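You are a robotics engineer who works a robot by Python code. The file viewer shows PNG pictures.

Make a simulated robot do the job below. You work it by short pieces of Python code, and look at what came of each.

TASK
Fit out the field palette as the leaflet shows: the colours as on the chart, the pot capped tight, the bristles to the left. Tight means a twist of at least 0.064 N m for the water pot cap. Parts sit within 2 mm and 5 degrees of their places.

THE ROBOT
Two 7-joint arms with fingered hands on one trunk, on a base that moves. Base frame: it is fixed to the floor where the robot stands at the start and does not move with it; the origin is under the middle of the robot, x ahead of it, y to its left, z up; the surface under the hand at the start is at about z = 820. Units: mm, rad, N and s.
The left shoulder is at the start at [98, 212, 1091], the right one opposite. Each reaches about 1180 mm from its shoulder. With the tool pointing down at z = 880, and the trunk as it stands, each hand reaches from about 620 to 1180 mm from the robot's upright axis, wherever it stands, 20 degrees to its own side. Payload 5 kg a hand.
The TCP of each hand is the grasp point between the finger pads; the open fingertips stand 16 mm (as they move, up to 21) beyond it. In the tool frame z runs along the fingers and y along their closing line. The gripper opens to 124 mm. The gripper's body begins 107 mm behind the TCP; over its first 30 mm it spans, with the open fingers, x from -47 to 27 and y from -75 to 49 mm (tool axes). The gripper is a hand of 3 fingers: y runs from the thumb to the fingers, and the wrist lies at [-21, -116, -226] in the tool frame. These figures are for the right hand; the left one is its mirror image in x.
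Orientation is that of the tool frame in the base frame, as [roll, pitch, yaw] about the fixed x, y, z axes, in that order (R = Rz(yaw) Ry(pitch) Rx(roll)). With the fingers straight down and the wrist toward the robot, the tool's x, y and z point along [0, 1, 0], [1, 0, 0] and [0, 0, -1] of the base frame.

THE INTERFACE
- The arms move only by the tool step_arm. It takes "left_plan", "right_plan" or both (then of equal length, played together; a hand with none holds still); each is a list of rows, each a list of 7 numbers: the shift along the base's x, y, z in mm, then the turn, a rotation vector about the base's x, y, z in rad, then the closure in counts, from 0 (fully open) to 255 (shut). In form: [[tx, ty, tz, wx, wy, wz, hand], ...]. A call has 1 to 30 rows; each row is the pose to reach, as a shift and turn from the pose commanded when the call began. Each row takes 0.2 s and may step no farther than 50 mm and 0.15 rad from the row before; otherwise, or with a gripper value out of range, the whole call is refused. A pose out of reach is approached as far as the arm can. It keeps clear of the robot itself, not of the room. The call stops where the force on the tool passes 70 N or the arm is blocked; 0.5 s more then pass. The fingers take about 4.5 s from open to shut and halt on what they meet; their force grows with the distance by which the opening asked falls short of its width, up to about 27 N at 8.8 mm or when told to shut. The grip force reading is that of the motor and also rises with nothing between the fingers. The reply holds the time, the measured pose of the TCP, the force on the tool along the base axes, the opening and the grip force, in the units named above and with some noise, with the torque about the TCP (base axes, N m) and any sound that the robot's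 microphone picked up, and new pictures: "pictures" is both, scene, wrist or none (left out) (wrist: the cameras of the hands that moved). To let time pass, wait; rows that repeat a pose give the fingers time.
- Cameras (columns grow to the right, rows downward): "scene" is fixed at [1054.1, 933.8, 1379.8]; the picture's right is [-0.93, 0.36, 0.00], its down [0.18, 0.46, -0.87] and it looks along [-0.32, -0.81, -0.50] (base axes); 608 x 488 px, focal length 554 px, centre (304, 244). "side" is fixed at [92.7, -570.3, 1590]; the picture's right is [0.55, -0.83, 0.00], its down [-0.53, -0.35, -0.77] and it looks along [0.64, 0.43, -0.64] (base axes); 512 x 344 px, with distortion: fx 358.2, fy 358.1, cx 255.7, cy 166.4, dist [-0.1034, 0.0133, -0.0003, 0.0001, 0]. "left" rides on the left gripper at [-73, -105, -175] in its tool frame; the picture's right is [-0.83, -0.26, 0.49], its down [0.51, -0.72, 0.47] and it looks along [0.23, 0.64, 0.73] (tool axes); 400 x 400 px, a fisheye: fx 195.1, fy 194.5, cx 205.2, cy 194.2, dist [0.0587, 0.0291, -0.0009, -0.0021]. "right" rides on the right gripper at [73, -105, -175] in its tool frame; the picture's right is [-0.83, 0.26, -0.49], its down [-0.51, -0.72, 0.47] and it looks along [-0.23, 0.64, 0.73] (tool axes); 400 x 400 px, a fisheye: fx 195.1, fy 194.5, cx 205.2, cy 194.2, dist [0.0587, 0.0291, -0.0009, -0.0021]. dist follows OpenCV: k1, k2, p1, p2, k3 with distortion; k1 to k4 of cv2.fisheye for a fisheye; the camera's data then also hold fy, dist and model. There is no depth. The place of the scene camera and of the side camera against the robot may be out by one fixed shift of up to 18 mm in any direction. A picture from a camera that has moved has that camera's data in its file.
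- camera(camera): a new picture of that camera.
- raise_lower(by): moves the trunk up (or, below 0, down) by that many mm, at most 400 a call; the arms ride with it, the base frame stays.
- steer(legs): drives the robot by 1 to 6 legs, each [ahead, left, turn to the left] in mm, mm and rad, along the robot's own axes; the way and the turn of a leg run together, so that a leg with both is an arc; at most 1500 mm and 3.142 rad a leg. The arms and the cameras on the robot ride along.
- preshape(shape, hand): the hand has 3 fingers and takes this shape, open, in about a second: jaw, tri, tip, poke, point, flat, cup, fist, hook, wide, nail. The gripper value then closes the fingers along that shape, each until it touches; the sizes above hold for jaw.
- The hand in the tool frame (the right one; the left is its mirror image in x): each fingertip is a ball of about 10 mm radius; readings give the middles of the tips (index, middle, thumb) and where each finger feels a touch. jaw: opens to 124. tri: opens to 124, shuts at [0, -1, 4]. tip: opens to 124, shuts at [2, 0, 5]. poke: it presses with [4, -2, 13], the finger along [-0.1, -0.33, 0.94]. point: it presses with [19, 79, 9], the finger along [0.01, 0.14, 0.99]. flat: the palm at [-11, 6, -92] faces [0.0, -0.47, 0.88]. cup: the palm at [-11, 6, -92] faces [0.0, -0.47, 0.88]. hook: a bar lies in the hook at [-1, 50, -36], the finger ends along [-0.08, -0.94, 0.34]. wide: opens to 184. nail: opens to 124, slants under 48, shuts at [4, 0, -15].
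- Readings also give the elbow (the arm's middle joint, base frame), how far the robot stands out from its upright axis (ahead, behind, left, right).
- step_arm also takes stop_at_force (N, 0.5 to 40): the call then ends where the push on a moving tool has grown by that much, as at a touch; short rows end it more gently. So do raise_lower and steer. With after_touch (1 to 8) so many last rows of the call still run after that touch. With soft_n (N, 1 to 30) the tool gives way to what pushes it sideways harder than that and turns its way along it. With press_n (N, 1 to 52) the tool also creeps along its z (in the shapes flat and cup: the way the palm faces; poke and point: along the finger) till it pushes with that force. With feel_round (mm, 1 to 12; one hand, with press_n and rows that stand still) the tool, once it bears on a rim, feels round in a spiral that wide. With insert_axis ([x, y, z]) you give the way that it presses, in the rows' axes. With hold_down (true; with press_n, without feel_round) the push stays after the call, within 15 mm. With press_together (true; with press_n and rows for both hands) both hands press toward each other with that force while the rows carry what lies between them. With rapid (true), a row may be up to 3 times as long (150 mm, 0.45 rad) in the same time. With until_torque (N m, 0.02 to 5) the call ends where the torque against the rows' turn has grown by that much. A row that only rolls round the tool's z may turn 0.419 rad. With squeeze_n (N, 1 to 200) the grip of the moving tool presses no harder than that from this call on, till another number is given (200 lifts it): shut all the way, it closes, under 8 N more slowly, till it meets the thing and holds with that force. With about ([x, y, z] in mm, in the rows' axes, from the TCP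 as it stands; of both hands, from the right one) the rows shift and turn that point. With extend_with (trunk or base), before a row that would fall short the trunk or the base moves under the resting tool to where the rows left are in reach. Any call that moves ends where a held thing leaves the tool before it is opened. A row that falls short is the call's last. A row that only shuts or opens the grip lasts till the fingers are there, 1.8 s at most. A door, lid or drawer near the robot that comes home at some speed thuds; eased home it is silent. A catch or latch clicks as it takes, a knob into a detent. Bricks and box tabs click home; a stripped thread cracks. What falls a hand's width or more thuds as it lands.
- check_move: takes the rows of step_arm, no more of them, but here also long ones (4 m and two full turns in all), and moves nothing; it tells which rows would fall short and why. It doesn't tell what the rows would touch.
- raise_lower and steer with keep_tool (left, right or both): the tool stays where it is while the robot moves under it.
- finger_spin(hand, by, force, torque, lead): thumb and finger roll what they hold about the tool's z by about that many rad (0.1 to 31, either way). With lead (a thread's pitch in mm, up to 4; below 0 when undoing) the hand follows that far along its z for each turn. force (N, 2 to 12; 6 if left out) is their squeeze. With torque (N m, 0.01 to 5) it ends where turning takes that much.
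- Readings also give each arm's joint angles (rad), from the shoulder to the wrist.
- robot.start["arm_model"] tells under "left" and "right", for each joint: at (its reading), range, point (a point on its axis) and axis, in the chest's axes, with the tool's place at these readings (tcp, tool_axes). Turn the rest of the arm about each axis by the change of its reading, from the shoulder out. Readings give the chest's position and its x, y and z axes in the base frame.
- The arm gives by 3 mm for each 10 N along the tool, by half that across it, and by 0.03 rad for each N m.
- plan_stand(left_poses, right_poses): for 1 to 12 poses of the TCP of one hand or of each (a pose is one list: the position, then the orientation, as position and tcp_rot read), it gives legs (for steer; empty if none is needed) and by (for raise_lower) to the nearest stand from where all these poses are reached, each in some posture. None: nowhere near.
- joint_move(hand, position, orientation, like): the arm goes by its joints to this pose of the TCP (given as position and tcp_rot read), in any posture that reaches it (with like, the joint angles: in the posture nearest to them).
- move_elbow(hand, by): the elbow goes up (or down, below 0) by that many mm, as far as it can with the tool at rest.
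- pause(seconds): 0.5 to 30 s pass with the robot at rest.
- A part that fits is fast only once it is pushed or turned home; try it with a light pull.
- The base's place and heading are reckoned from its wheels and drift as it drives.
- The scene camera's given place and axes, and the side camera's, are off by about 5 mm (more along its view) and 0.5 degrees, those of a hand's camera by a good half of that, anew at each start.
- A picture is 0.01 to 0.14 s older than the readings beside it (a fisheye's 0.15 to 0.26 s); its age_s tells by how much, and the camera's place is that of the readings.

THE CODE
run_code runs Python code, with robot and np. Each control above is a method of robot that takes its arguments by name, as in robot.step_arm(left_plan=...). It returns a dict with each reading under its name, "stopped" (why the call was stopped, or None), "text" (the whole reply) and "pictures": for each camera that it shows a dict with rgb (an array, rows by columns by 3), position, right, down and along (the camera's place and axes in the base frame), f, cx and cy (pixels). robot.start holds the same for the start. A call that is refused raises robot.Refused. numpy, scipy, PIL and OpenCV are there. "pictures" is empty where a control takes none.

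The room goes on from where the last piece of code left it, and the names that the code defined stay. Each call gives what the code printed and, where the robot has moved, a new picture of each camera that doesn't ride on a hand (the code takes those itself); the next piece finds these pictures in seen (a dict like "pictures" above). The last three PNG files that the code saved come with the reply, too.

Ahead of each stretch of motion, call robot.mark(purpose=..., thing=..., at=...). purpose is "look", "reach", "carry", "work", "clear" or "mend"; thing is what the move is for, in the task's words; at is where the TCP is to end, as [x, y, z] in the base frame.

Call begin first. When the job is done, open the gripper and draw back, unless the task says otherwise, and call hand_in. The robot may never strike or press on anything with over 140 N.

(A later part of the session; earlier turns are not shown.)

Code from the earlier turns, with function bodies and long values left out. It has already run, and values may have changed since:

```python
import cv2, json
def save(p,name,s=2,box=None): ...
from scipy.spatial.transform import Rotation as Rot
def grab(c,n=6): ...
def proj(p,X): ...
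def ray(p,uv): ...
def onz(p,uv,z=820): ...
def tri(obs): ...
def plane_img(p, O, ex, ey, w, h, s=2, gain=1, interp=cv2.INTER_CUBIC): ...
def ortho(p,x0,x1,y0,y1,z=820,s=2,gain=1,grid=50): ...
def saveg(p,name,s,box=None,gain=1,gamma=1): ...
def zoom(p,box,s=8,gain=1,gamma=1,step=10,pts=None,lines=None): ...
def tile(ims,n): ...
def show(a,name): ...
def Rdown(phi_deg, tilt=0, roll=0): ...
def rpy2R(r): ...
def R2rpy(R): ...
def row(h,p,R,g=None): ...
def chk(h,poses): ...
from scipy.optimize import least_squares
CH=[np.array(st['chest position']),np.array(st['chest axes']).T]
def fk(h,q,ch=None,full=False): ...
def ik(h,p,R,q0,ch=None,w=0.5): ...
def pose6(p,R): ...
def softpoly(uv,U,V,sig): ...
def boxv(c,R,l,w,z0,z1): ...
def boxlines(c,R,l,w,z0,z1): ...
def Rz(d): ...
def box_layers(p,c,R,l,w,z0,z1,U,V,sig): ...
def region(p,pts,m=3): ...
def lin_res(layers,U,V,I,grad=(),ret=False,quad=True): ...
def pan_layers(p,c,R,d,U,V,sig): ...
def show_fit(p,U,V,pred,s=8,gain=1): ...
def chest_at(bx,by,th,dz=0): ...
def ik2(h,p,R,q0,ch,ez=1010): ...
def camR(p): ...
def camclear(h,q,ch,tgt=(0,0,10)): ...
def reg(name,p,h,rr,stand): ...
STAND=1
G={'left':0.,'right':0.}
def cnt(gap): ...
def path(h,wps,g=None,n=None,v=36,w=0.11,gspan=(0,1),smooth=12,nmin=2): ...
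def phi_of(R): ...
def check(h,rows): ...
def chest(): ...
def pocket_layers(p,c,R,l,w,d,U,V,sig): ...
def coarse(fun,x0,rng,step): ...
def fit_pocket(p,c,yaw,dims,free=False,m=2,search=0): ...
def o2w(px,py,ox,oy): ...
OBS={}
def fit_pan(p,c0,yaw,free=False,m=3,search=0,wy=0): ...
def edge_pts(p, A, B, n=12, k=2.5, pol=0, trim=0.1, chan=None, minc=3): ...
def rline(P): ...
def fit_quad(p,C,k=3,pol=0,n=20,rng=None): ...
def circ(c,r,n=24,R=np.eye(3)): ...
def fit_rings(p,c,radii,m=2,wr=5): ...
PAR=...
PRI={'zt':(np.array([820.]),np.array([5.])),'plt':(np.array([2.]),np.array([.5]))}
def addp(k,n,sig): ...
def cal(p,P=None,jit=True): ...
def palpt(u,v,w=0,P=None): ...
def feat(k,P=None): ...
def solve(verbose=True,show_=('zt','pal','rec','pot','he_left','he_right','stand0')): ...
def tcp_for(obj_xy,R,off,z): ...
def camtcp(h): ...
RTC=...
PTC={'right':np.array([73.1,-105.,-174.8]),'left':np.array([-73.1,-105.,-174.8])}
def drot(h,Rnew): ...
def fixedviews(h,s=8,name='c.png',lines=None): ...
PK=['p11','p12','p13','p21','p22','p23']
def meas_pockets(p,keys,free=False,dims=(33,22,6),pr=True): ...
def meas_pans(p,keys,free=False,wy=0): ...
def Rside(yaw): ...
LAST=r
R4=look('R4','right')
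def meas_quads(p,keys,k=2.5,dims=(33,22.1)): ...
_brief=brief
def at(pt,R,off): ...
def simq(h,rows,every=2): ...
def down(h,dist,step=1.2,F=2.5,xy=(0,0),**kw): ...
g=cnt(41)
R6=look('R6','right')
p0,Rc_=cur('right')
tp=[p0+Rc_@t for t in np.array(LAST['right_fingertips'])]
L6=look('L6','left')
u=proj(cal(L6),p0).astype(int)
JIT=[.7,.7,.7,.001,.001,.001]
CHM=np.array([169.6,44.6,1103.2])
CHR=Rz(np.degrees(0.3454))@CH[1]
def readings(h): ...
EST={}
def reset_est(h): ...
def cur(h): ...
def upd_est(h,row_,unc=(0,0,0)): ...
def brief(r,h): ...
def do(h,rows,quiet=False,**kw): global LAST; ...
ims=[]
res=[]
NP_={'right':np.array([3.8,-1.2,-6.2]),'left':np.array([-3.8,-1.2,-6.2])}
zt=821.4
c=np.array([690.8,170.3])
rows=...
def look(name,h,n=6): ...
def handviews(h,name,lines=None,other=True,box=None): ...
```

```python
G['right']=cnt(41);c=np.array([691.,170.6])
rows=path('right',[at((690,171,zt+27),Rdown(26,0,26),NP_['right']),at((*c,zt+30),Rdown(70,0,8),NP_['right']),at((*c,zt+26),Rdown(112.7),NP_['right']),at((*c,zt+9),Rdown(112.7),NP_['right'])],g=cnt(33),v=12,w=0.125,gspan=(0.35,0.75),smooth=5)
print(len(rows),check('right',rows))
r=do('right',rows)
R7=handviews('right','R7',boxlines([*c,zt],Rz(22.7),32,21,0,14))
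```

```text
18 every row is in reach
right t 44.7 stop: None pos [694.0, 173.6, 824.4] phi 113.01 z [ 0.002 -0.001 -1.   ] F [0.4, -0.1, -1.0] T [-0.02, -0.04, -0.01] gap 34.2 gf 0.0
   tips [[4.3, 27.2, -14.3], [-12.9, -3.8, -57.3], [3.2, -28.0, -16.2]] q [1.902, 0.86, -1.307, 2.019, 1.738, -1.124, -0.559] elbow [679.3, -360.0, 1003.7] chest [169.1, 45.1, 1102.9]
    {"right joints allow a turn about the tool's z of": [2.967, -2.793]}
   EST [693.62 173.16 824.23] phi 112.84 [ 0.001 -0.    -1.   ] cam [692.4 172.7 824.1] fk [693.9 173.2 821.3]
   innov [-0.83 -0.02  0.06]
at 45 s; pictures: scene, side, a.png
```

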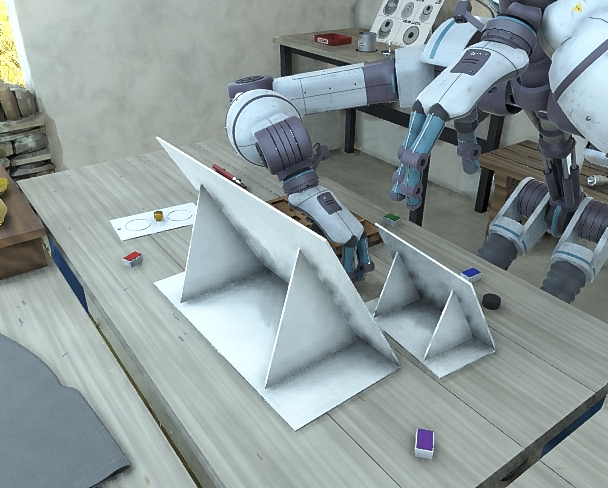

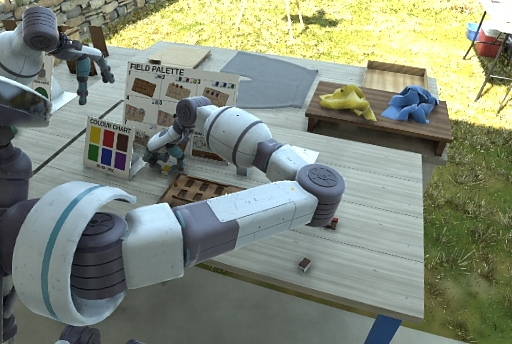

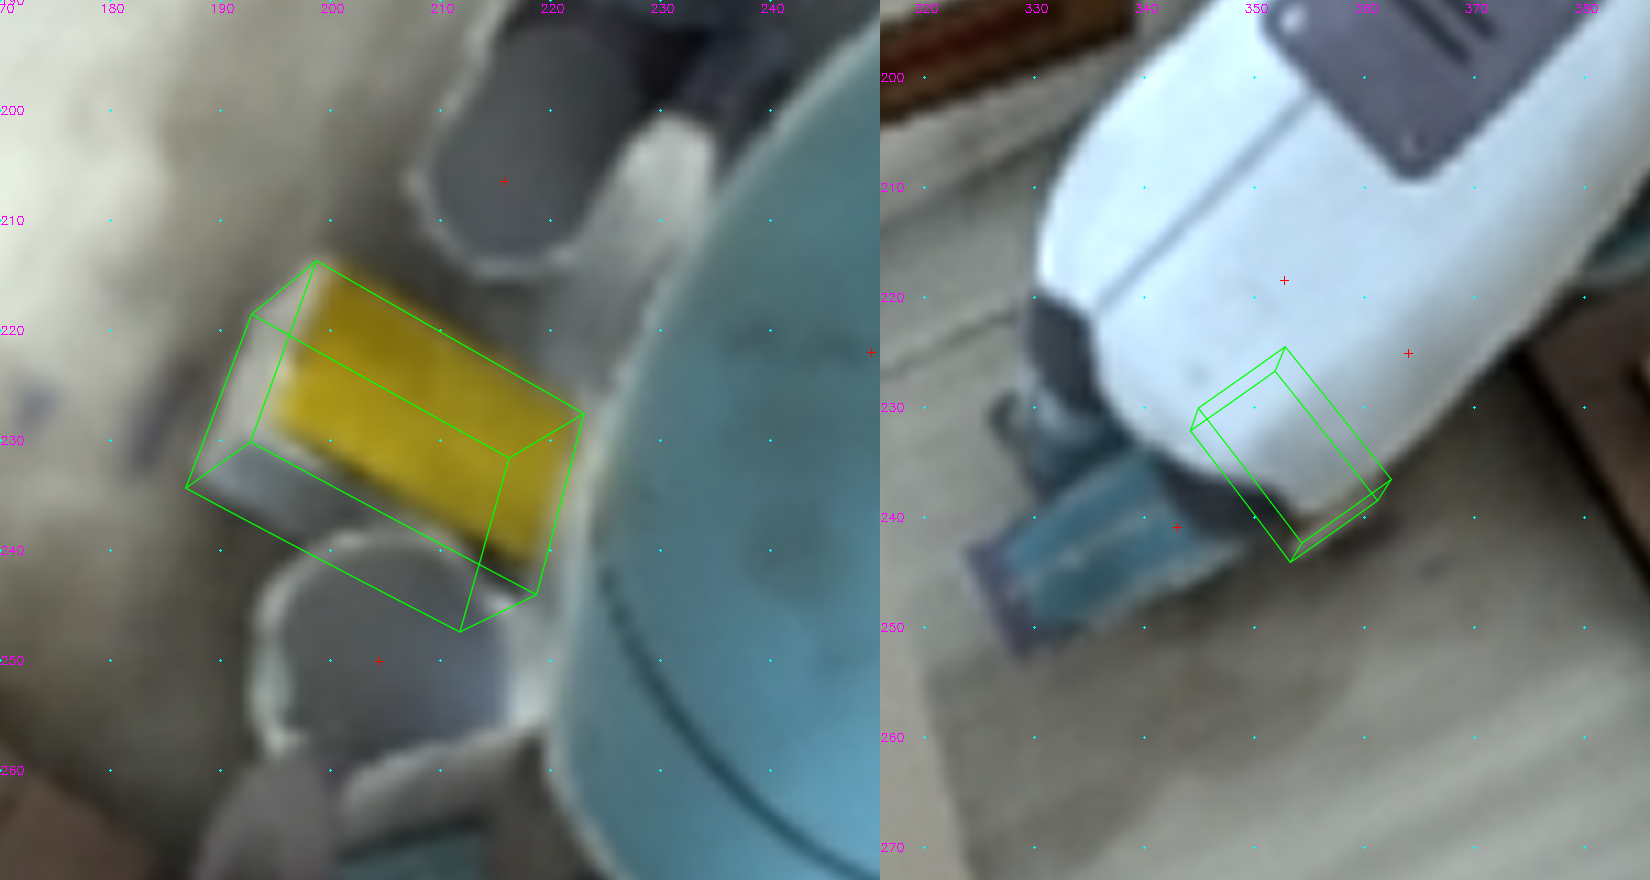

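```python
r=do('right',[[0,0,0,0,0,0,255]]*2,squeeze_n=6)
R8=handviews('right','R8',boxlines([*c,zt],Rz(22.7),32,21,0,14),other=False)
```

```text
right t 46.6 stop: None pos [693.7, 172.2, 824.4] phi 112.89 z [ 0.002 -0.001 -1.   ] F [-0.5, 0.6, 0.9] T [-0.02, -0.01, 0.0] gap 13.7 gf 6.2
   tips [[6.1, 14.7, -13.1], [-12.8, -5.0, -65.8], [2.7, -21.6, -17.3]] q [1.904, 0.86, -1.307, 2.019, 1.738, -1.126, -0.557] elbow [679.3, -360.0, 1003.7] chest [169.0, 45.0, 1103.0]
    {'left_mean force': [0.12, 0.04, 0.02], 'right_mean force': [0.05, 0.02, 0.35], 'right_touch': [[2.8, 8.0, -8.7], None, [1.2, -12.5, -9.5]], "right joints allow a turn about the tool's z of": [2.967, -2.793]}
   EST [693.54 172.93 824.41] phi 112.89 [ 0.002 -0.001 -1.   ] cam [693.1 172.8 825.1] fk [694.2 173.  822.1]
   innov [-0.23 -0.67  0.53]
at 47 s; pictures: scene, side, a.png
```

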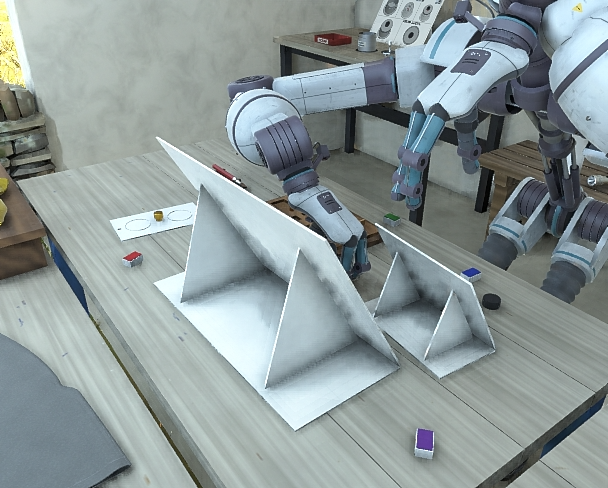

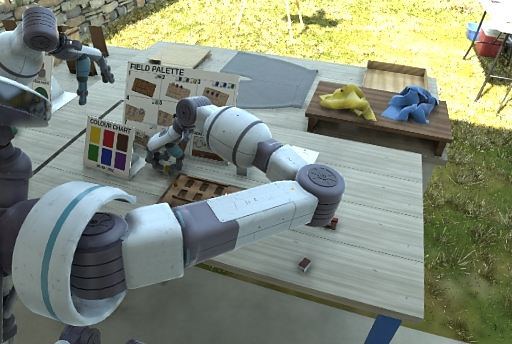

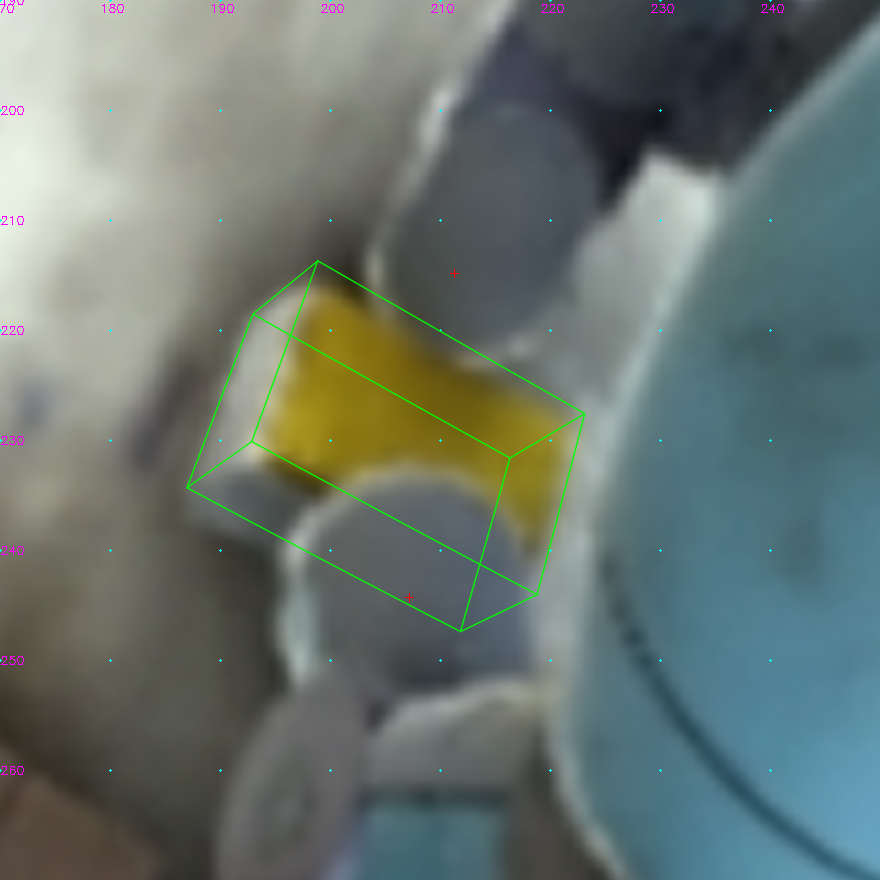

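```python
robot.mark(purpose='carry',thing='yellow pan',at=[677,55,838])
r=do('right',[[0,0,2.5,0,0,0,255]]+[[0,0,5,0,0,0,255]]*6)
R9=look('R9','right')
show(np.hstack([zoom(R8,(180,205,230,255),16,2.6,step=5),zoom(R9,(180,205,230,255),16,2.6,step=5)]),'a.png')
```

```text
right t 48.2 stop: None pos [695.7, 172.6, 828.0] phi 112.89 z [ 0.002 -0.001 -1.   ] F [-0.2, -0.8, -0.6] T [-0.02, 0.02, -0.01] gap 13.1 gf 5.4
   tips [[6.1, 14.7, -13.1], [-13.7, -3.0, -71.0], [3.7, -20.8, -15.3]] q [1.908, 0.86, -1.302, 2.021, 1.744, -1.131, -0.553] elbow [677.8, -360.0, 1008.8] chest [169.1, 45.1, 1102.9]
    {'left_mean force': [0.0, 0.14, 0.06], 'right_mean force': [0.08, 0.03, -0.06], 'right_touch': [[1.0, 7.3, -6.2], None, [-0.5, -13.7, -7.8]], "right joints allow a turn about the tool's z of": [2.967, -2.793]}
   EST [693.9  172.92 829.22] phi 112.93 [ 0.002 -0.001 -1.   ] cam [694.1 173.2 829.4] fk [693.4 173.  826.9]
   innov [ 1.35 -0.04 -0.73]
at 48 s; pictures: scene, side, a.png
```

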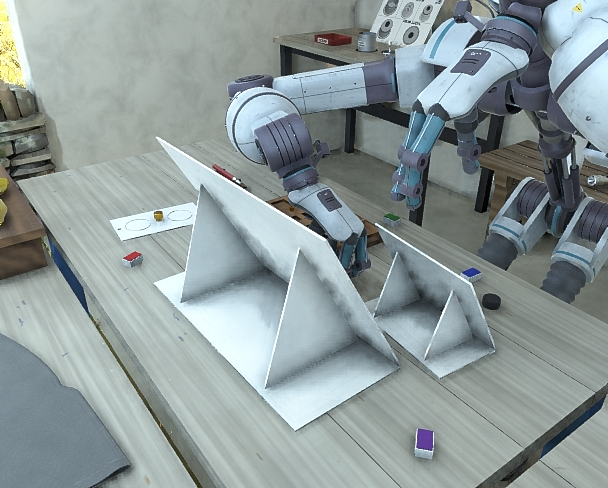

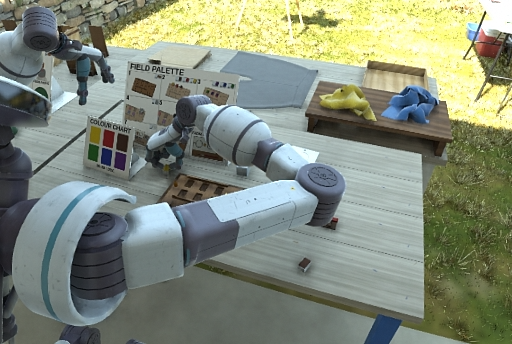

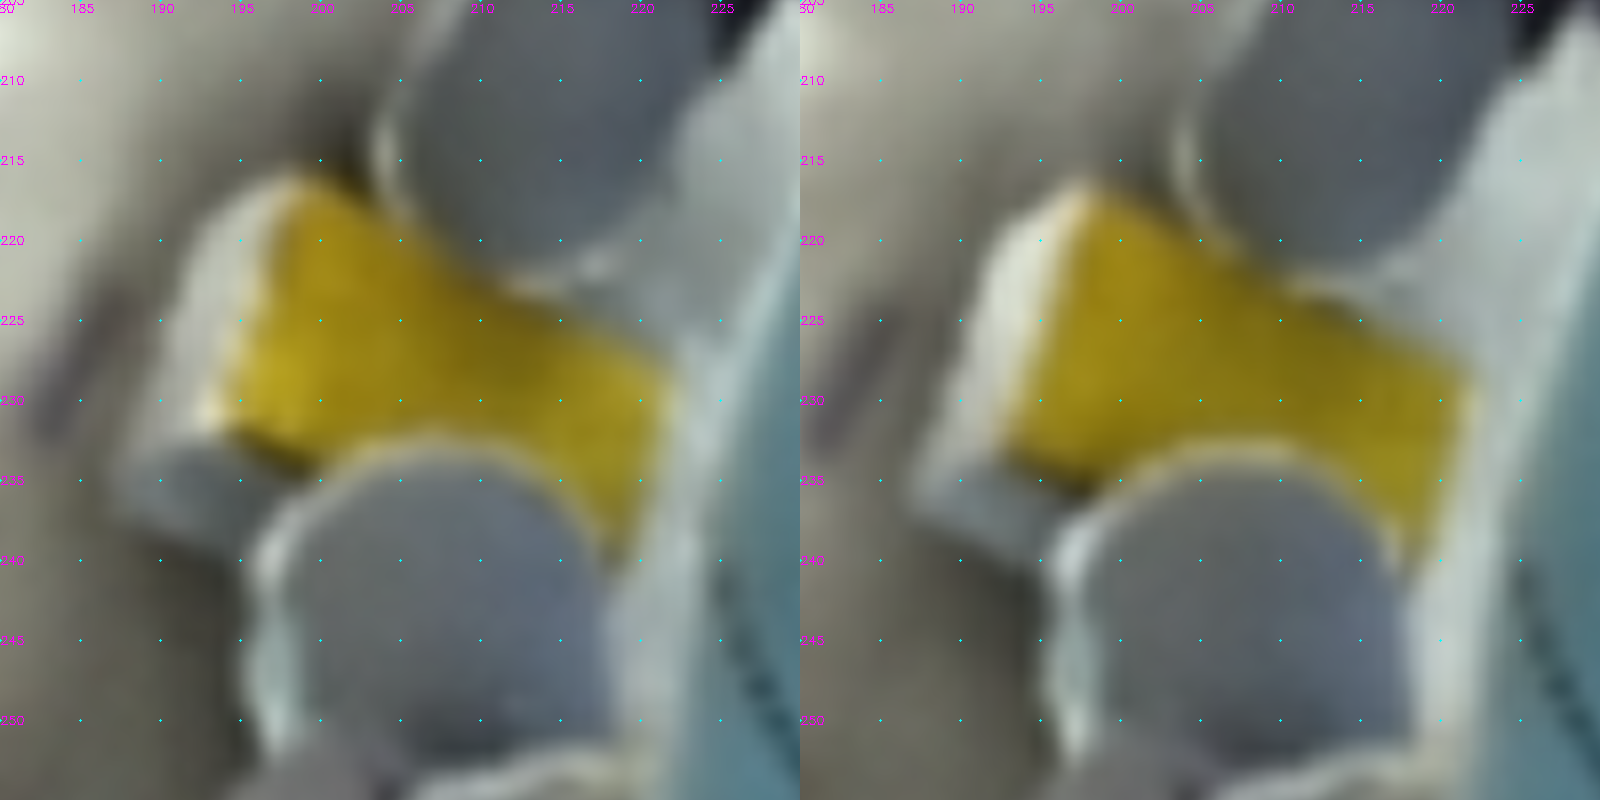

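```python
r=robot.pause(seconds=2);LAST=r;_brief(r,'right')
R10=look('R10','right')
show(np.hstack([zoom(R9,(180,205,230,255),16,2.6,step=5),zoom(R10,(180,205,230,255),16,2.6,step=5)]),'a.png')
```

```text
right t 50.2 stop: None pos [695.7, 172.6, 828.0] phi 112.89 z [ 0.002 -0.001 -1.   ] F [-0.8, -0.6, 0.0] T [0.0, 0.01, -0.01] gap 13.1 gf 5.7
   tips [[6.1, 14.7, -13.1], [-13.7, -3.0, -71.0], [3.7, -20.8, -15.3]] q [1.908, 0.86, -1.302, 2.021, 1.744, -1.131, -0.553] elbow [677.8, -360.0, 1008.8] chest [169.1, 45.1, 1102.9]
    {'left_mean force': [-0.28, -0.18, 0.08], 'right_mean force': [-0.14, -0.3, -0.16], 'right_touch': [[0.7, 7.0, -7.3], None, [0.4, -14.2, -8.3]]}
at 50 s; pictures: scene, side, a.png
```

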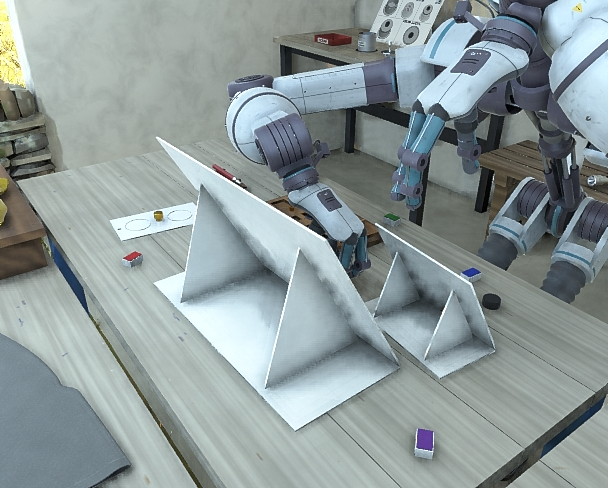

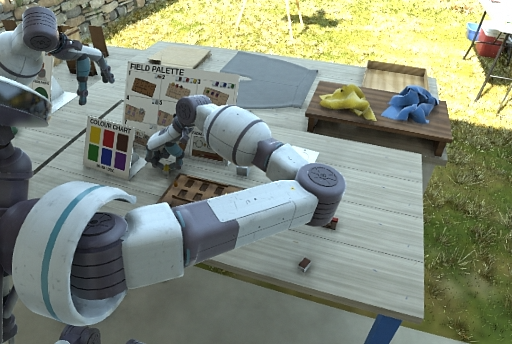

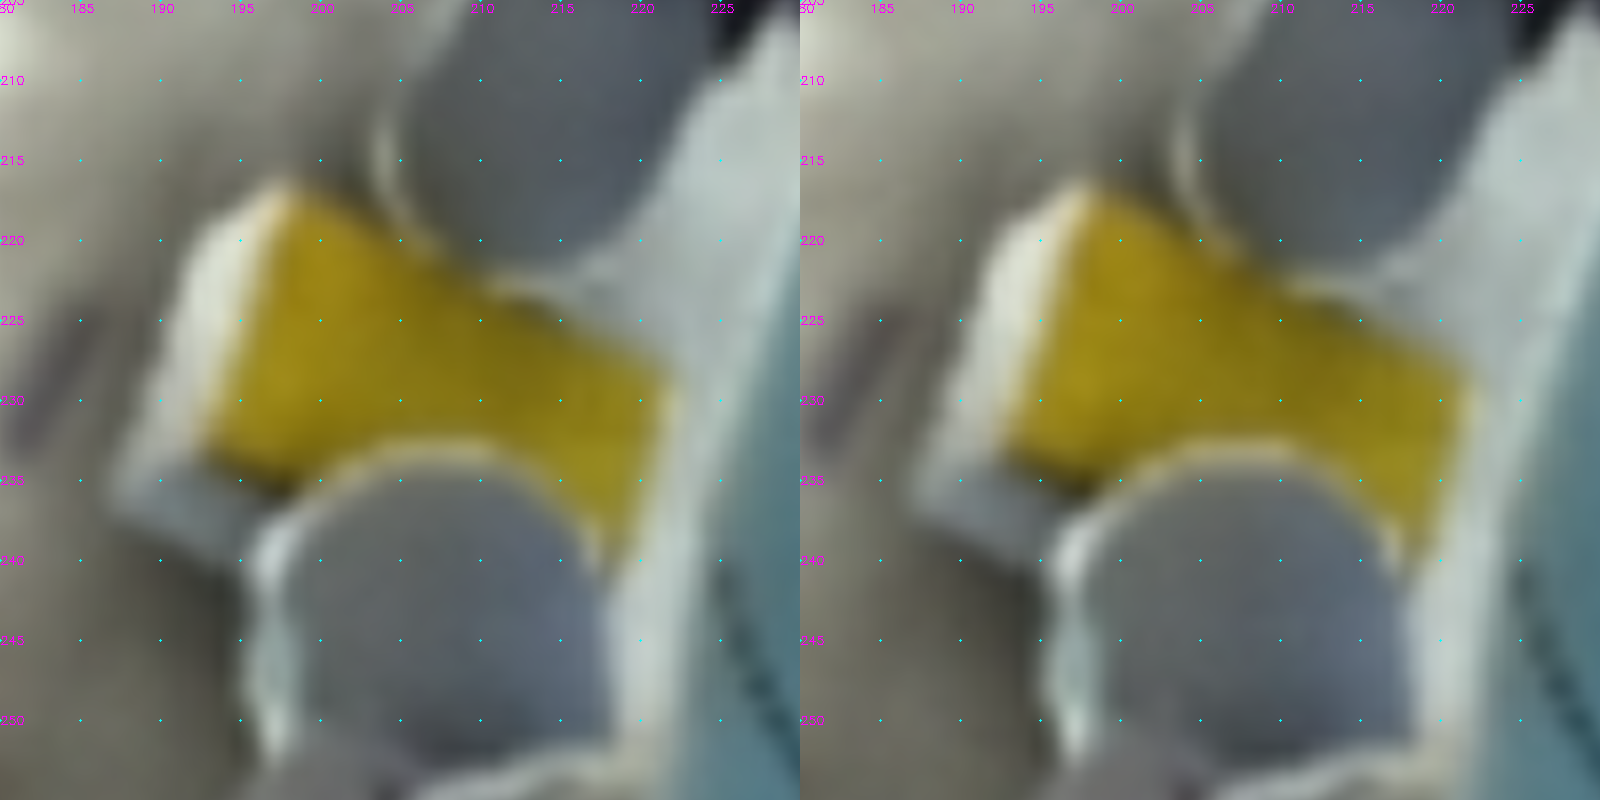

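```python
CHAN=dict(yellow=(.5,.5,-1),red=(1,-.5,-.5),green=(-.5,1,-.5),blue=(-.5,-.5,1),purple=(.4,-1,.6),brown=(2.2,-1.3,-1.3))
PDM=np.array([31.6,20.8,14.,29.4,18.6,1.0])  # body l,w,h ; paint l,w,raise
def pan_model_edges(p,c,R,D):
    l,w,h,pl,pw,hp=D;cam=R.T@(p['position']-c);E=[]
    cs=[(1,-1),(1,1),(-1,1),(-1,-1)];ns=[(1,0),(0,1),(-1,0),(0,-1)]
    vis=[n[0]*cam[0]+n[1]*cam[1]>abs(n[0])*l/2+abs(n[1])*w/2+10 for n in ns]
    for i in range(4):
        a,b=cs[i],cs[(i+1)%4];z=h if vis[i] else h+hp
        E.append(('p%d'%i,[a[0]*pl/2,a[1]*pw/2,z],[b[0]*pl/2,b[1]*pw/2,z]))
        if vis[i]: E.append(('b%d'%i,[a[0]*l/2,a[1]*w/2,0],[b[0]*l/2,b[1]*w/2,0]))
        if vis[i] or vis[i-1]: E.append(('v%d'%i,[a[0]*l/2,a[1]*w/2,0],[a[0]*l/2,a[1]*w/2,h]))
    return {n:(c+R@np.array(a),c+R@np.array(b)) for n,a,b in E}
def fit_pan6(p,col,c0,R0_,sig,fingers=True,dsig=None,s=16,skip=()):
    # sig: priors on shift (pan axes, mm) and turn (deg)
    q=cal(p);c0=np.array(c0,float);x=np.zeros(12);sig=np.r_[sig,np.full(6,1e-3) if dsig is None else dsig]
    occ=[]
    if fingers:
        for i,rad in((0,10.3),(2,12.5)): occ.append((proj(q,p['tcp']+p['Rt']@p['tips'][i]),rad))
    pose=lambda x:(c0+R0_@x[:3],R0_@Rot.from_rotvec(np.radians(x[3:6])).as_matrix(),PDM+x[6:])
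    for it,k in enumerate((3,2,1.3,1.0)):
        M={}
        for n,(A,B) in pan_model_edges(q,*pose(x)).items():
            if n in skip or (it==0 and n[0]!='p'): continue
            Ln=np.linalg.norm(proj(q,A)-proj(q,B))
            if Ln<4: continue
            e=edge_pts(q,A,B,max(2,int(Ln/1.5)),k,1 if n[0] in'pb' else 0,min(0.35,2/Ln),CHAN[col] if n[0]=='p' else None,1.5)
            for u,rad in occ: e=e[np.linalg.norm(e[:,:2]-u,axis=1)>rad]
            if len(e): M[n]=e
        def f(x,raw=False):
            E=pan_model_edges(q,*pose(x));out={}
            for n,e in M.items():
                if n not in E: out[n]=np.zeros(len(e));continue
                a,b=proj(q,np.array(E[n]));d=(b-a)/np.linalg.norm(b-a);out[n]=(e[:,:2]-a)@np.array([-d[1],d[0]])
            if raw: return {n:(len(v),round(float(np.median(v)),2)) for n,v in out.items()}
            r_=np.concatenate(list(out.values()))/0.35
            return np.r_[np.sign(r_)*np.sqrt(2*np.log1p(r_**2/2)),x/sig]
        x=least_squares(f,x,x_scale=np.minimum(sig,1)).x
    c,R,D=pose(x);E=pan_model_edges(q,c,R,D);u=proj(q,c+R@[0,0,7]).astype(int)
    im=zoom(q,(u[0]-27,u[1]-25,u[0]+27,u[1]+25),s,2.6,step=5,lines=list(E.values()))
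    for e in M.values():
        for v in e: cv2.circle(im,(int((v[0]-u[0]+27)*s),int((v[1]-u[1]+25)*s)),2,(255,0,0),-1)
    print(p['name'],col,'d',x[:6].round(2),'D',D.round(2) if dsig is not None else '',f(x,True))
    return c,R,im
FLAT=[5,5,.01,.01,.01,8]
c7,R7_,i7=fit_pan6(R7,'yellow',[*c,zt],Rz(22.7),FLAT,dsig=[1,1,1,1,1,.2],s=14)
c4,R4_,i4=fit_pan6(R4,'green',[*PAR['green'],zt],Rz(111),FLAT,False,dsig=[1,1,1,1,1,.2],s=14)
c8,R8_,i8=fit_pan6(R8,'yellow',c7+R7_@[0,-1.5,0],R7_,[5,5,.2,2,1,8],s=14)
c10,R10_,i10=fit_pan6(R10,'yellow',c8+R10['tcp']-R8['tcp'],R8_,[1,1,.7,5,2,3],s=14)
show(tile([i7,i4,i8,i10],2),'a.png')
for p,cc,RR in((R7,c7,R7_),(R8,c8,R8_),(R10,c10,R10_)):
    print(p['Rt'].T@(cc-p['tcp']),Rot.from_matrix(RR).as_euler('ZYX',degrees=True).round(2))
```

```text
R7 yellow d [-0.01  0.9  -0.   -0.    0.   -1.13] D [31.09 20.87 14.27 29.31 18.21  1.  ] {'p0': (9, 0.04), 'v0': (2, -0.3), 'p1': (17, 0.0), 'p2': (10, -0.03), 'b2': (11, 0.07), 'v2': (5, 0.02), 'p3': (17, -0.03), 'b3': (7, -0.01), 'v3': (2, 0.34)}
R4 green d [ 0.14  0.07  0.   -0.   -0.    0.16] D [31.94 20.91 13.45 29.61 18.79  1.  ] {'p0': (14, 0.01), 'v0': (7, 0.03), 'p1': (12, 0.01), 'p2': (13, 0.06), 'b2': (13, -0.03), 'p3': (18, -0.02), 'b3': (19, 0.0), 'v3': (7, -0.11)}
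R8 yellow d [ 0.06 -1.45  0.09 -1.65 -0.53  2.55] D  {'p0': (10, 0.14), 'p1': (6, -0.01), 'p2': (10, 0.04), 'b2': (11, -0.04), 'v2': (5, -0.42), 'p3': (4, -0.07), 'b3': (6, 0.18), 'v3': (3, 0.03)}
R10 yellow d [ 0.22  0.06  0.06  5.27 -1.83  1.16] D  {'p0': (9, -0.03), 'p1': (7, -0.06), 'p2': (10, 0.06), 'b2': (11, -0.07), 'v2': (4, -0.16), 'p3': (2, 0.01), 'b3': (4, -0.19), 'v3': (3, 0.34)}
[ 3.42140894 -0.44567764  2.82466183] [21.57  0.   -0.  ]
[ 3.27025059 -3.20878026  2.91820754] [24.13 -0.49 -1.66]
[ 3.05624417 -3.13680063  2.85321221] [25.25 -2.35  3.59]
at 50 s; pictures: a.png
```

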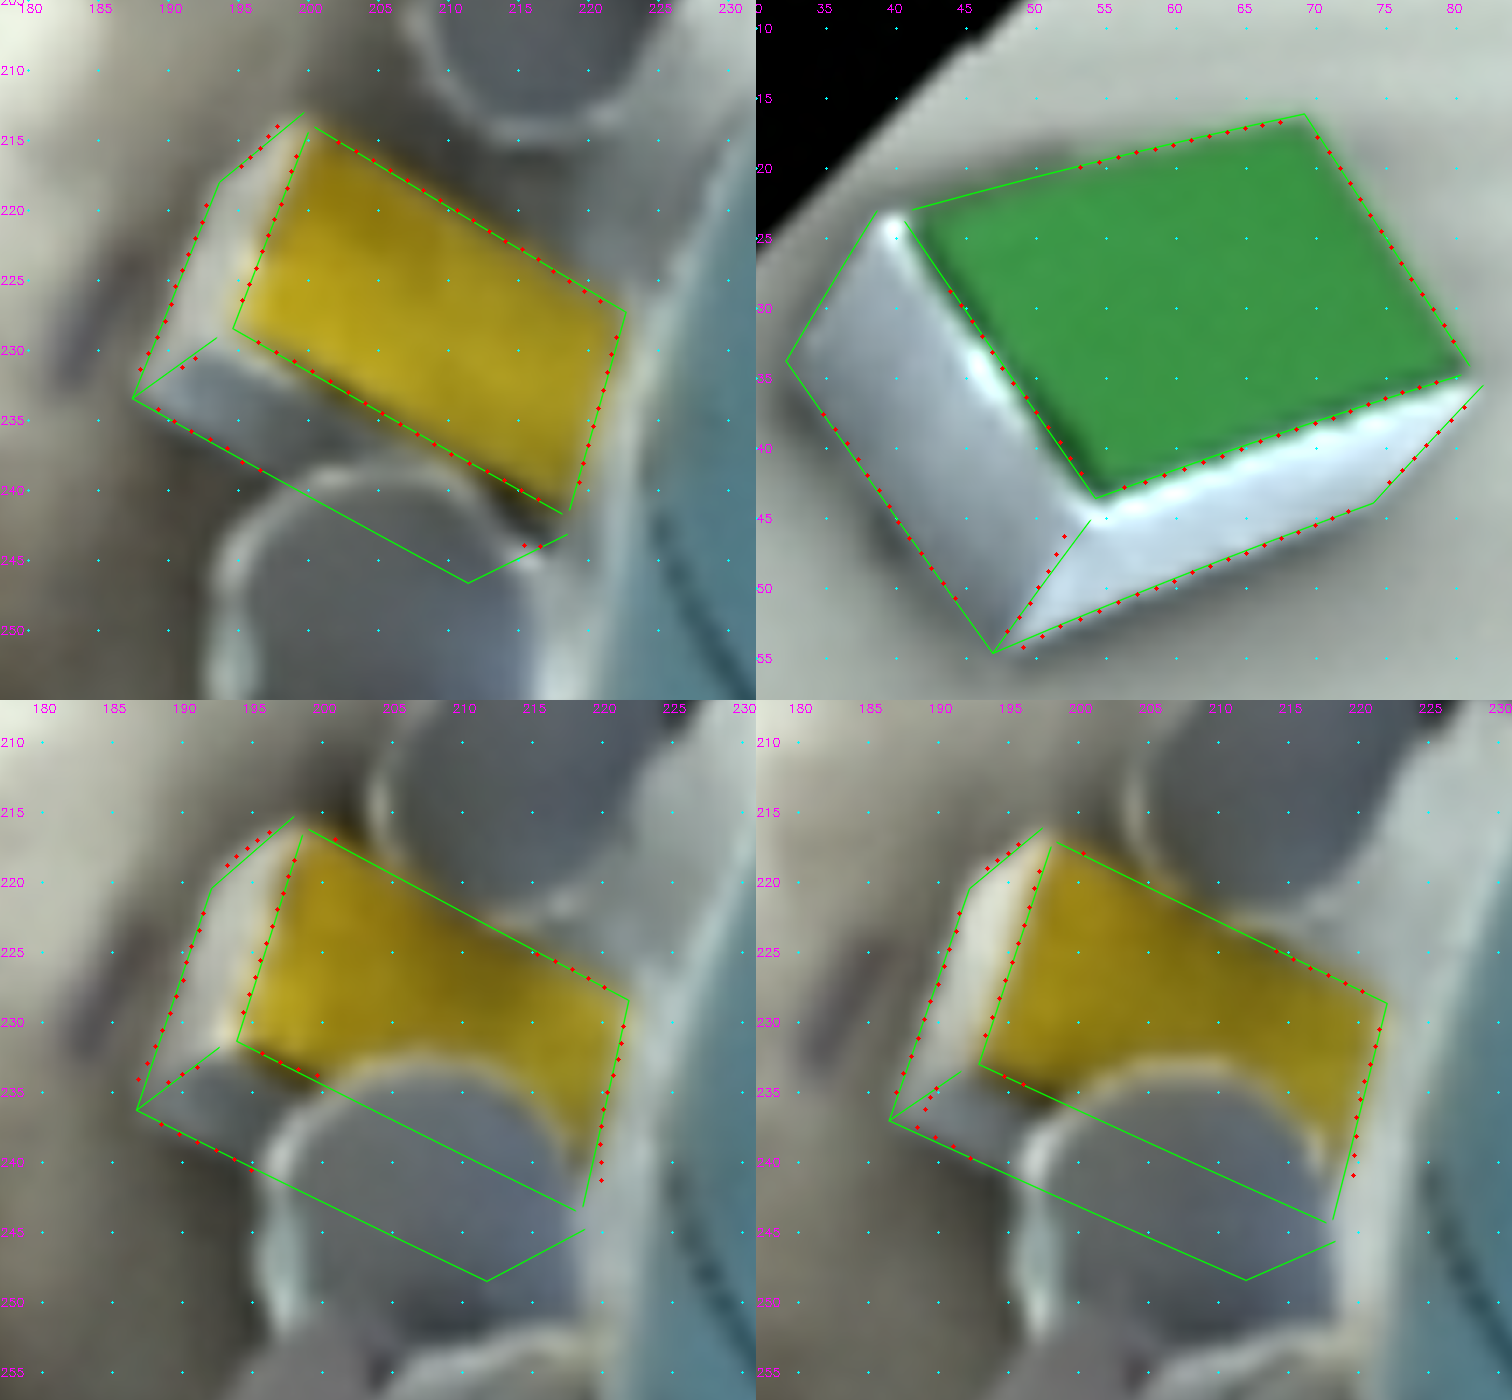

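```python
PDM=np.array([31.7,20.9,13.8,29.5,18.6,1.0])
HELD={'right':(R10['Rt'].T@(c10-R10['tcp']),R10['Rt'].T@Rot.from_euler('ZYX',[25.1,-1.7,4.2],degrees=True).as_matrix())}
def place_pose(h,c,Ro):
    o,Ri=HELD[h];R=Ro@Ri.T;return (np.array(c,float)-R@o,R)
Rpal=Rz(PAR['pal'][2]);pk=feat('p11')
robot.mark(purpose='carry',thing='yellow pan',at=[float(v) for v in place_pose('right',pk-[0,0,6],Rpal)[0]])
rows=path('right',[place_pose('right',[c10[0]-1,c10[1]-6,858],R10_),place_pose('right',pk+[0,3,21],Rpal),place_pose('right',pk+[0,0,4],Rpal)],v=13,smooth=6)
print(len(rows),check('right',rows))
r=do('right',rows)
def held_world(h):
    p,R=cur(h);o,Ri=HELD[h];return p+R@o,R@Ri
def pk_lines(): return [boxlines(feat(k),Rz(PAR['pal'][2]),33,22,0,0)[0] for k in PK]+[boxlines(feat('rec'),Rz(PAR['pal'][2]),38,38,0,0)[0]]
R11=look('R11','right')
show(zoom(cal(R11),(100,160,260,360),6,2.4,lines=pk_lines()),'a.png')
cc,RR,im=fit_pan6(R11,'yellow',*held_world('right'),[1,1,.3,2,1,2]);show(im,'b.png')
```

```text
15 every row is in reach
right t 53.7 stop: None pos [676.3, 56.2, 846.3] phi 102.42 z [-0.013 -0.078 -0.997] F [0.8, 0.5, -1.0] T [-0.01, 0.0, 0.01] gap 13.1 gf 6.3
   tips [[6.1, 14.7, -13.1], [-13.7, -3.0, -71.0], [3.7, -20.8, -15.3]] q [1.925, 1.121, -1.286, 2.199, 1.747, -1.152, -0.414] elbow [616.6, -459.4, 1038.9] chest [169.8, 43.6, 1103.6]
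    {'right_touch': [[0.9, 7.4, -7.5], None, [0.2, -14.3, -6.9]], "right joints allow a turn about the tool's z of": [2.793, -2.967]}
   EST [676.07  56.75 846.47] phi 102.36 [-0.011 -0.079 -0.997] cam [676.6  57.4 847.4] fk [676.4  56.5 845.3]
   innov [0.5  0.08 0.54]
R11 yellow d [ 0.11  0.28  0.25  0.15 -0.8   0.83] D  {'p0': (8, 0.34), 'p1': (7, 0.03), 'p2': (10, 0.09), 'b2': (11, 0.1), 'v2': (4, -0.01), 'p3': (2, -0.02), 'b3': (4, 0.05), 'v3': (2, 0.24)}
at 54 s; pictures: scene, side, a.png, b.png
```

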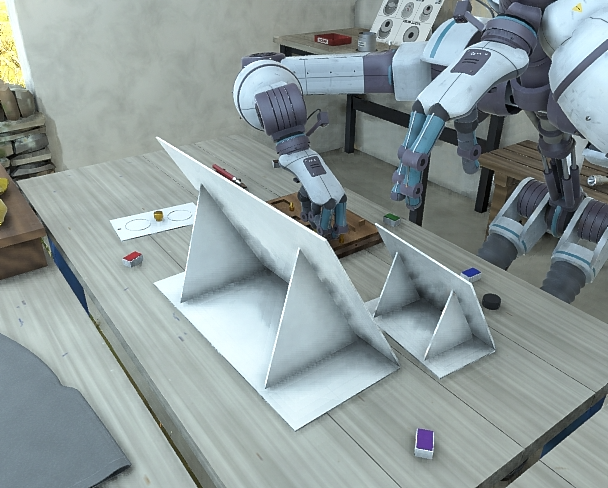

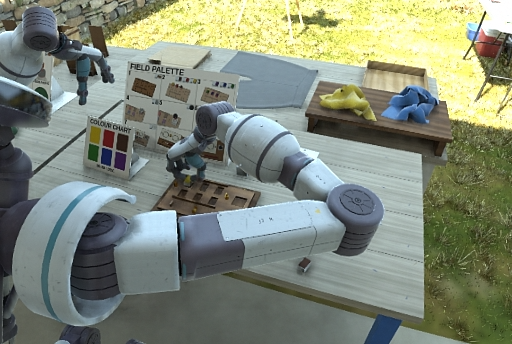

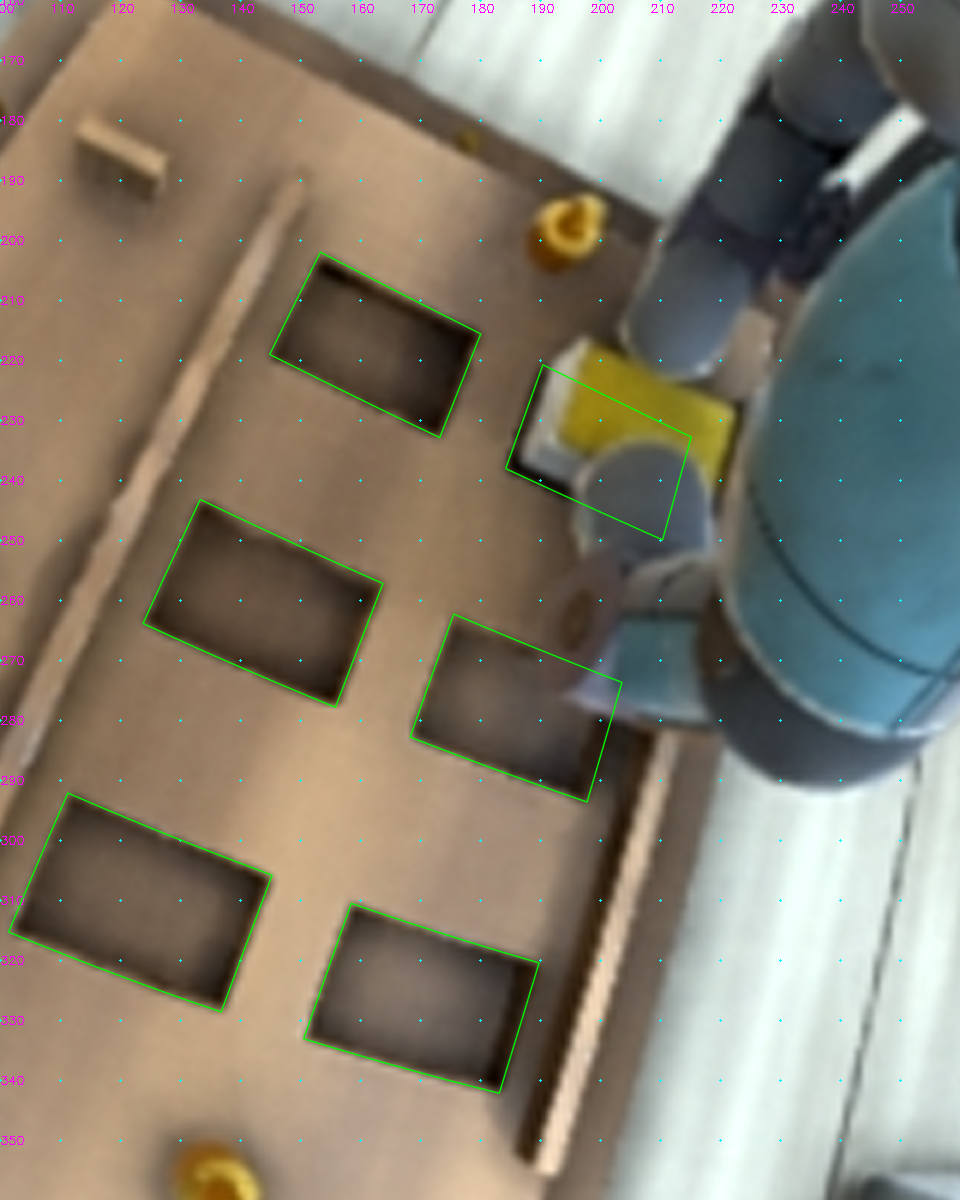

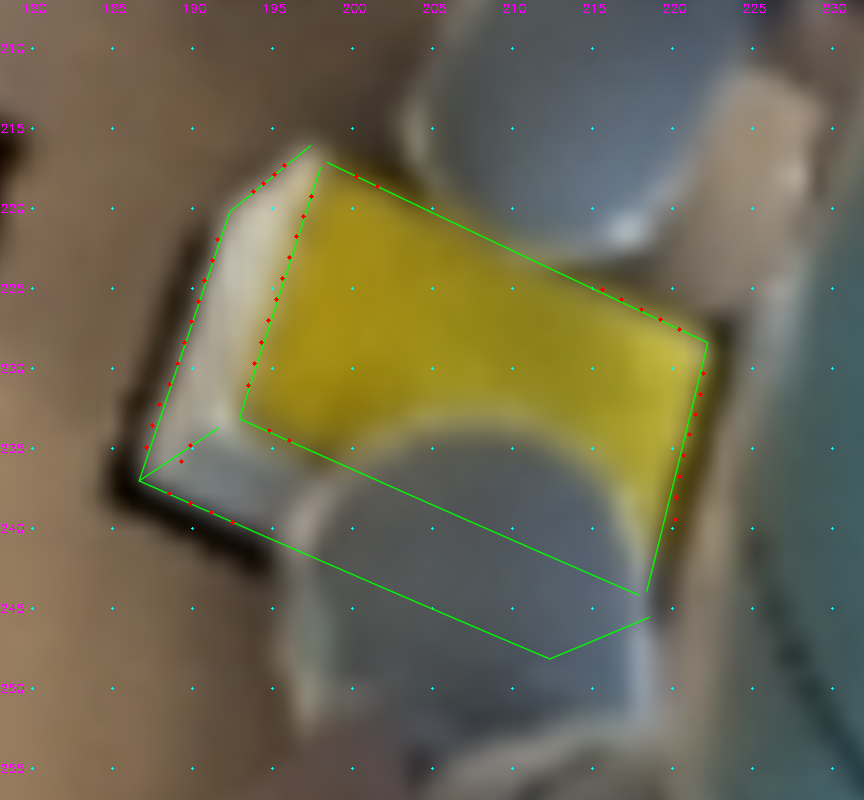

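```python
def local_off(p,keys,target,pr=True):
    # shift (palette axes) of the seen pocket edges against the model, weighted toward the target
    q=cal(p);Rp=Rz(PAR['pal'][2]);S=[];W=[]
    for kk in keys:
        d=(38,38) if kk=='rec' else (33.1,22.1)
        C,sg=fit_quad(q,boxv(feat(kk),Rp,*d,0,0)[[0,4,6,2]],2.5,-1,16)
        o=(Rp.T@(C.mean(0)-feat(kk)))[:2]
        if pr: print('  ',kk,o.round(2),np.linalg.norm(C-np.roll(C,-1,0),axis=1).round(1),[float(s) for s in sg])
        if min(sg)>0:
            S.append(o);W.append(1/(20+np.linalg.norm(feat(kk)-target))**2);OBS[(p['name'],kk)]=proj(q,C.mean(0))
    o=np.average(S,0,W);return Rp@np.r_[o,0]
def edge_off(p,k,dims=(33.1,22.1)):
    q=cal(p);Rp=Rz(PAR['pal'][2]);C=boxv(feat(k),Rp,*dims,0,0)[[0,4,6,2]]
    for i,n in enumerate(['right(v)','far(u)','left(v)','near(u)']):
        e=edge_pts(q,C[i],C[(i+1)%4],10,1.5,-1,0.06,minc=4);ax=1-i%2
        print('  ',k,n,[round(float((Rp.T@(onz(q,v[:2],C[0,2])-C[i]))[ax]),2) for v in e])
o=local_off(R11,['p21','p22','p23','p13'],pk);edge_off(R11,'p11')
print('pan rel. pocket',Rpal.T@(cc-pk-o),Rot.from_matrix(Rpal.T@RR).as_euler('ZYX',degrees=True))
```

```text
p21 [ 0.16 -0.45] [33.3 21.8 32.3 21.8] [0.22, 0.26, 0.1, 0.1]
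   p22 [ 0.25 -0.1 ] [33.  22.  32.9 21.8] [0.13, 0.1, 0.17, 0.12]
   p23 [0.31 0.07] [32.8 21.9 32.7 21.7] [0.17, 0.1, 0.1, 0.21]
   p13 [-0.06 -0.07] [33.4 21.9 33.  21.9] [0.1, 0.1, 0.1, 0.12]
   p11 right(v) [-0.31, -0.28, -0.44, -0.72]
   p11 far(u) []
   p11 left(v) [-1.8]
   p11 near(u) [-0.8, -0.76, -0.74, -0.73, -0.6, -0.61, -0.68, -0.47, -0.37, -0.09]
pan rel. pocket [0.06994356 0.50760473 4.39910068] [ 0.85929044 -0.65920994  0.22437229]
at 54 s; pictures: none, as the robot has not moved
```

```python
def insert(h,dxy,dyaw,depth,step=1.3,F=3,**kw):
    n=int(np.ceil(depth/step));rows=[]
    c,_=held_world(h);arm=cur(h)[0]-c;ex=Rz(dyaw)@arm-arm
    for i in range(n):
        f=min(1,(i+1)/1.5)
        rows.append([f*(dxy[0]+ex[0]),f*(dxy[1]+ex[1]),-depth*(i+1)/n,0,0,f*np.radians(dyaw),G[h]])
    return do(h,rows,stop_at_force=F,**kw)
HELD['right']=(R11['Rt'].T@(cc-R11['tcp']),R11['Rt'].T@RR)
r=insert('right',(Rpal@[-0.45,-0.55,0])[:2],-0.7,12)
print('pan rel pocket',Rpal.T@(held_world('right')[0]-pk))
R12=look('R12','right')
cc,RR,im=fit_pan6(R12,'yellow',*held_world('right'),[1,1,.3,2,1,2]);show(im,'b.png')
```

```text
right t 56.3 stop: stopped in row 10 (right hand): the force on the tool changed by as much as was asked; the commanded pose now lies on the row's line, as far along as the tool got pos [675.7, 56.4, 836.7] phi 101.34 z [-0.017 -0.079 -0.997] F [0.0, -0.8, 0.5] T [0.01, -0.03, 0.0] gap 13.4 gf 6.3
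   tips [[6.1, 14.7, -13.1], [-13.7, -3.0, -71.0], [3.5, -20.4, -17.0]] q [1.909, 1.124, -1.292, 2.204, 1.723, -1.136, -0.398] elbow [614.6, -462.7, 1031.9] chest [169.8, 43.6, 1103.6]
    {'right_touch': [[1.0, 7.0, -7.1], None, [-1.2, -13.9, -6.6]], "right joints allow a turn about the tool's z of": [2.793, -2.967], 'stopped in row 10 (right hand)': "the force on the tool changed by as much as was asked; the commanded pose now lies on the row's line, as far along as the tool got"}
   EST [675.8   56.24 836.84] phi 101.33 [-0.016 -0.08  -0.997] cam [675.8  57.  837. ] fk [675.4  56.4 835.4]
   innov [-0.06  0.61  2.37]
pan rel pocket [-0.20963594 -0.09764871 -5.21655922]
R12 yellow d [ 0.48  0.1   0.08 -1.08 -1.61 -1.74] D  {'p0': (10, 0.14), 'p1': (6, -0.01), 'p2': (10, 0.1), 'b2': (5, -0.68), 'v2': (4, 0.11), 'p3': (3, 0.01), 'v3': (3, -0.62)}
at 56 s; pictures: scene, side, b.png
```

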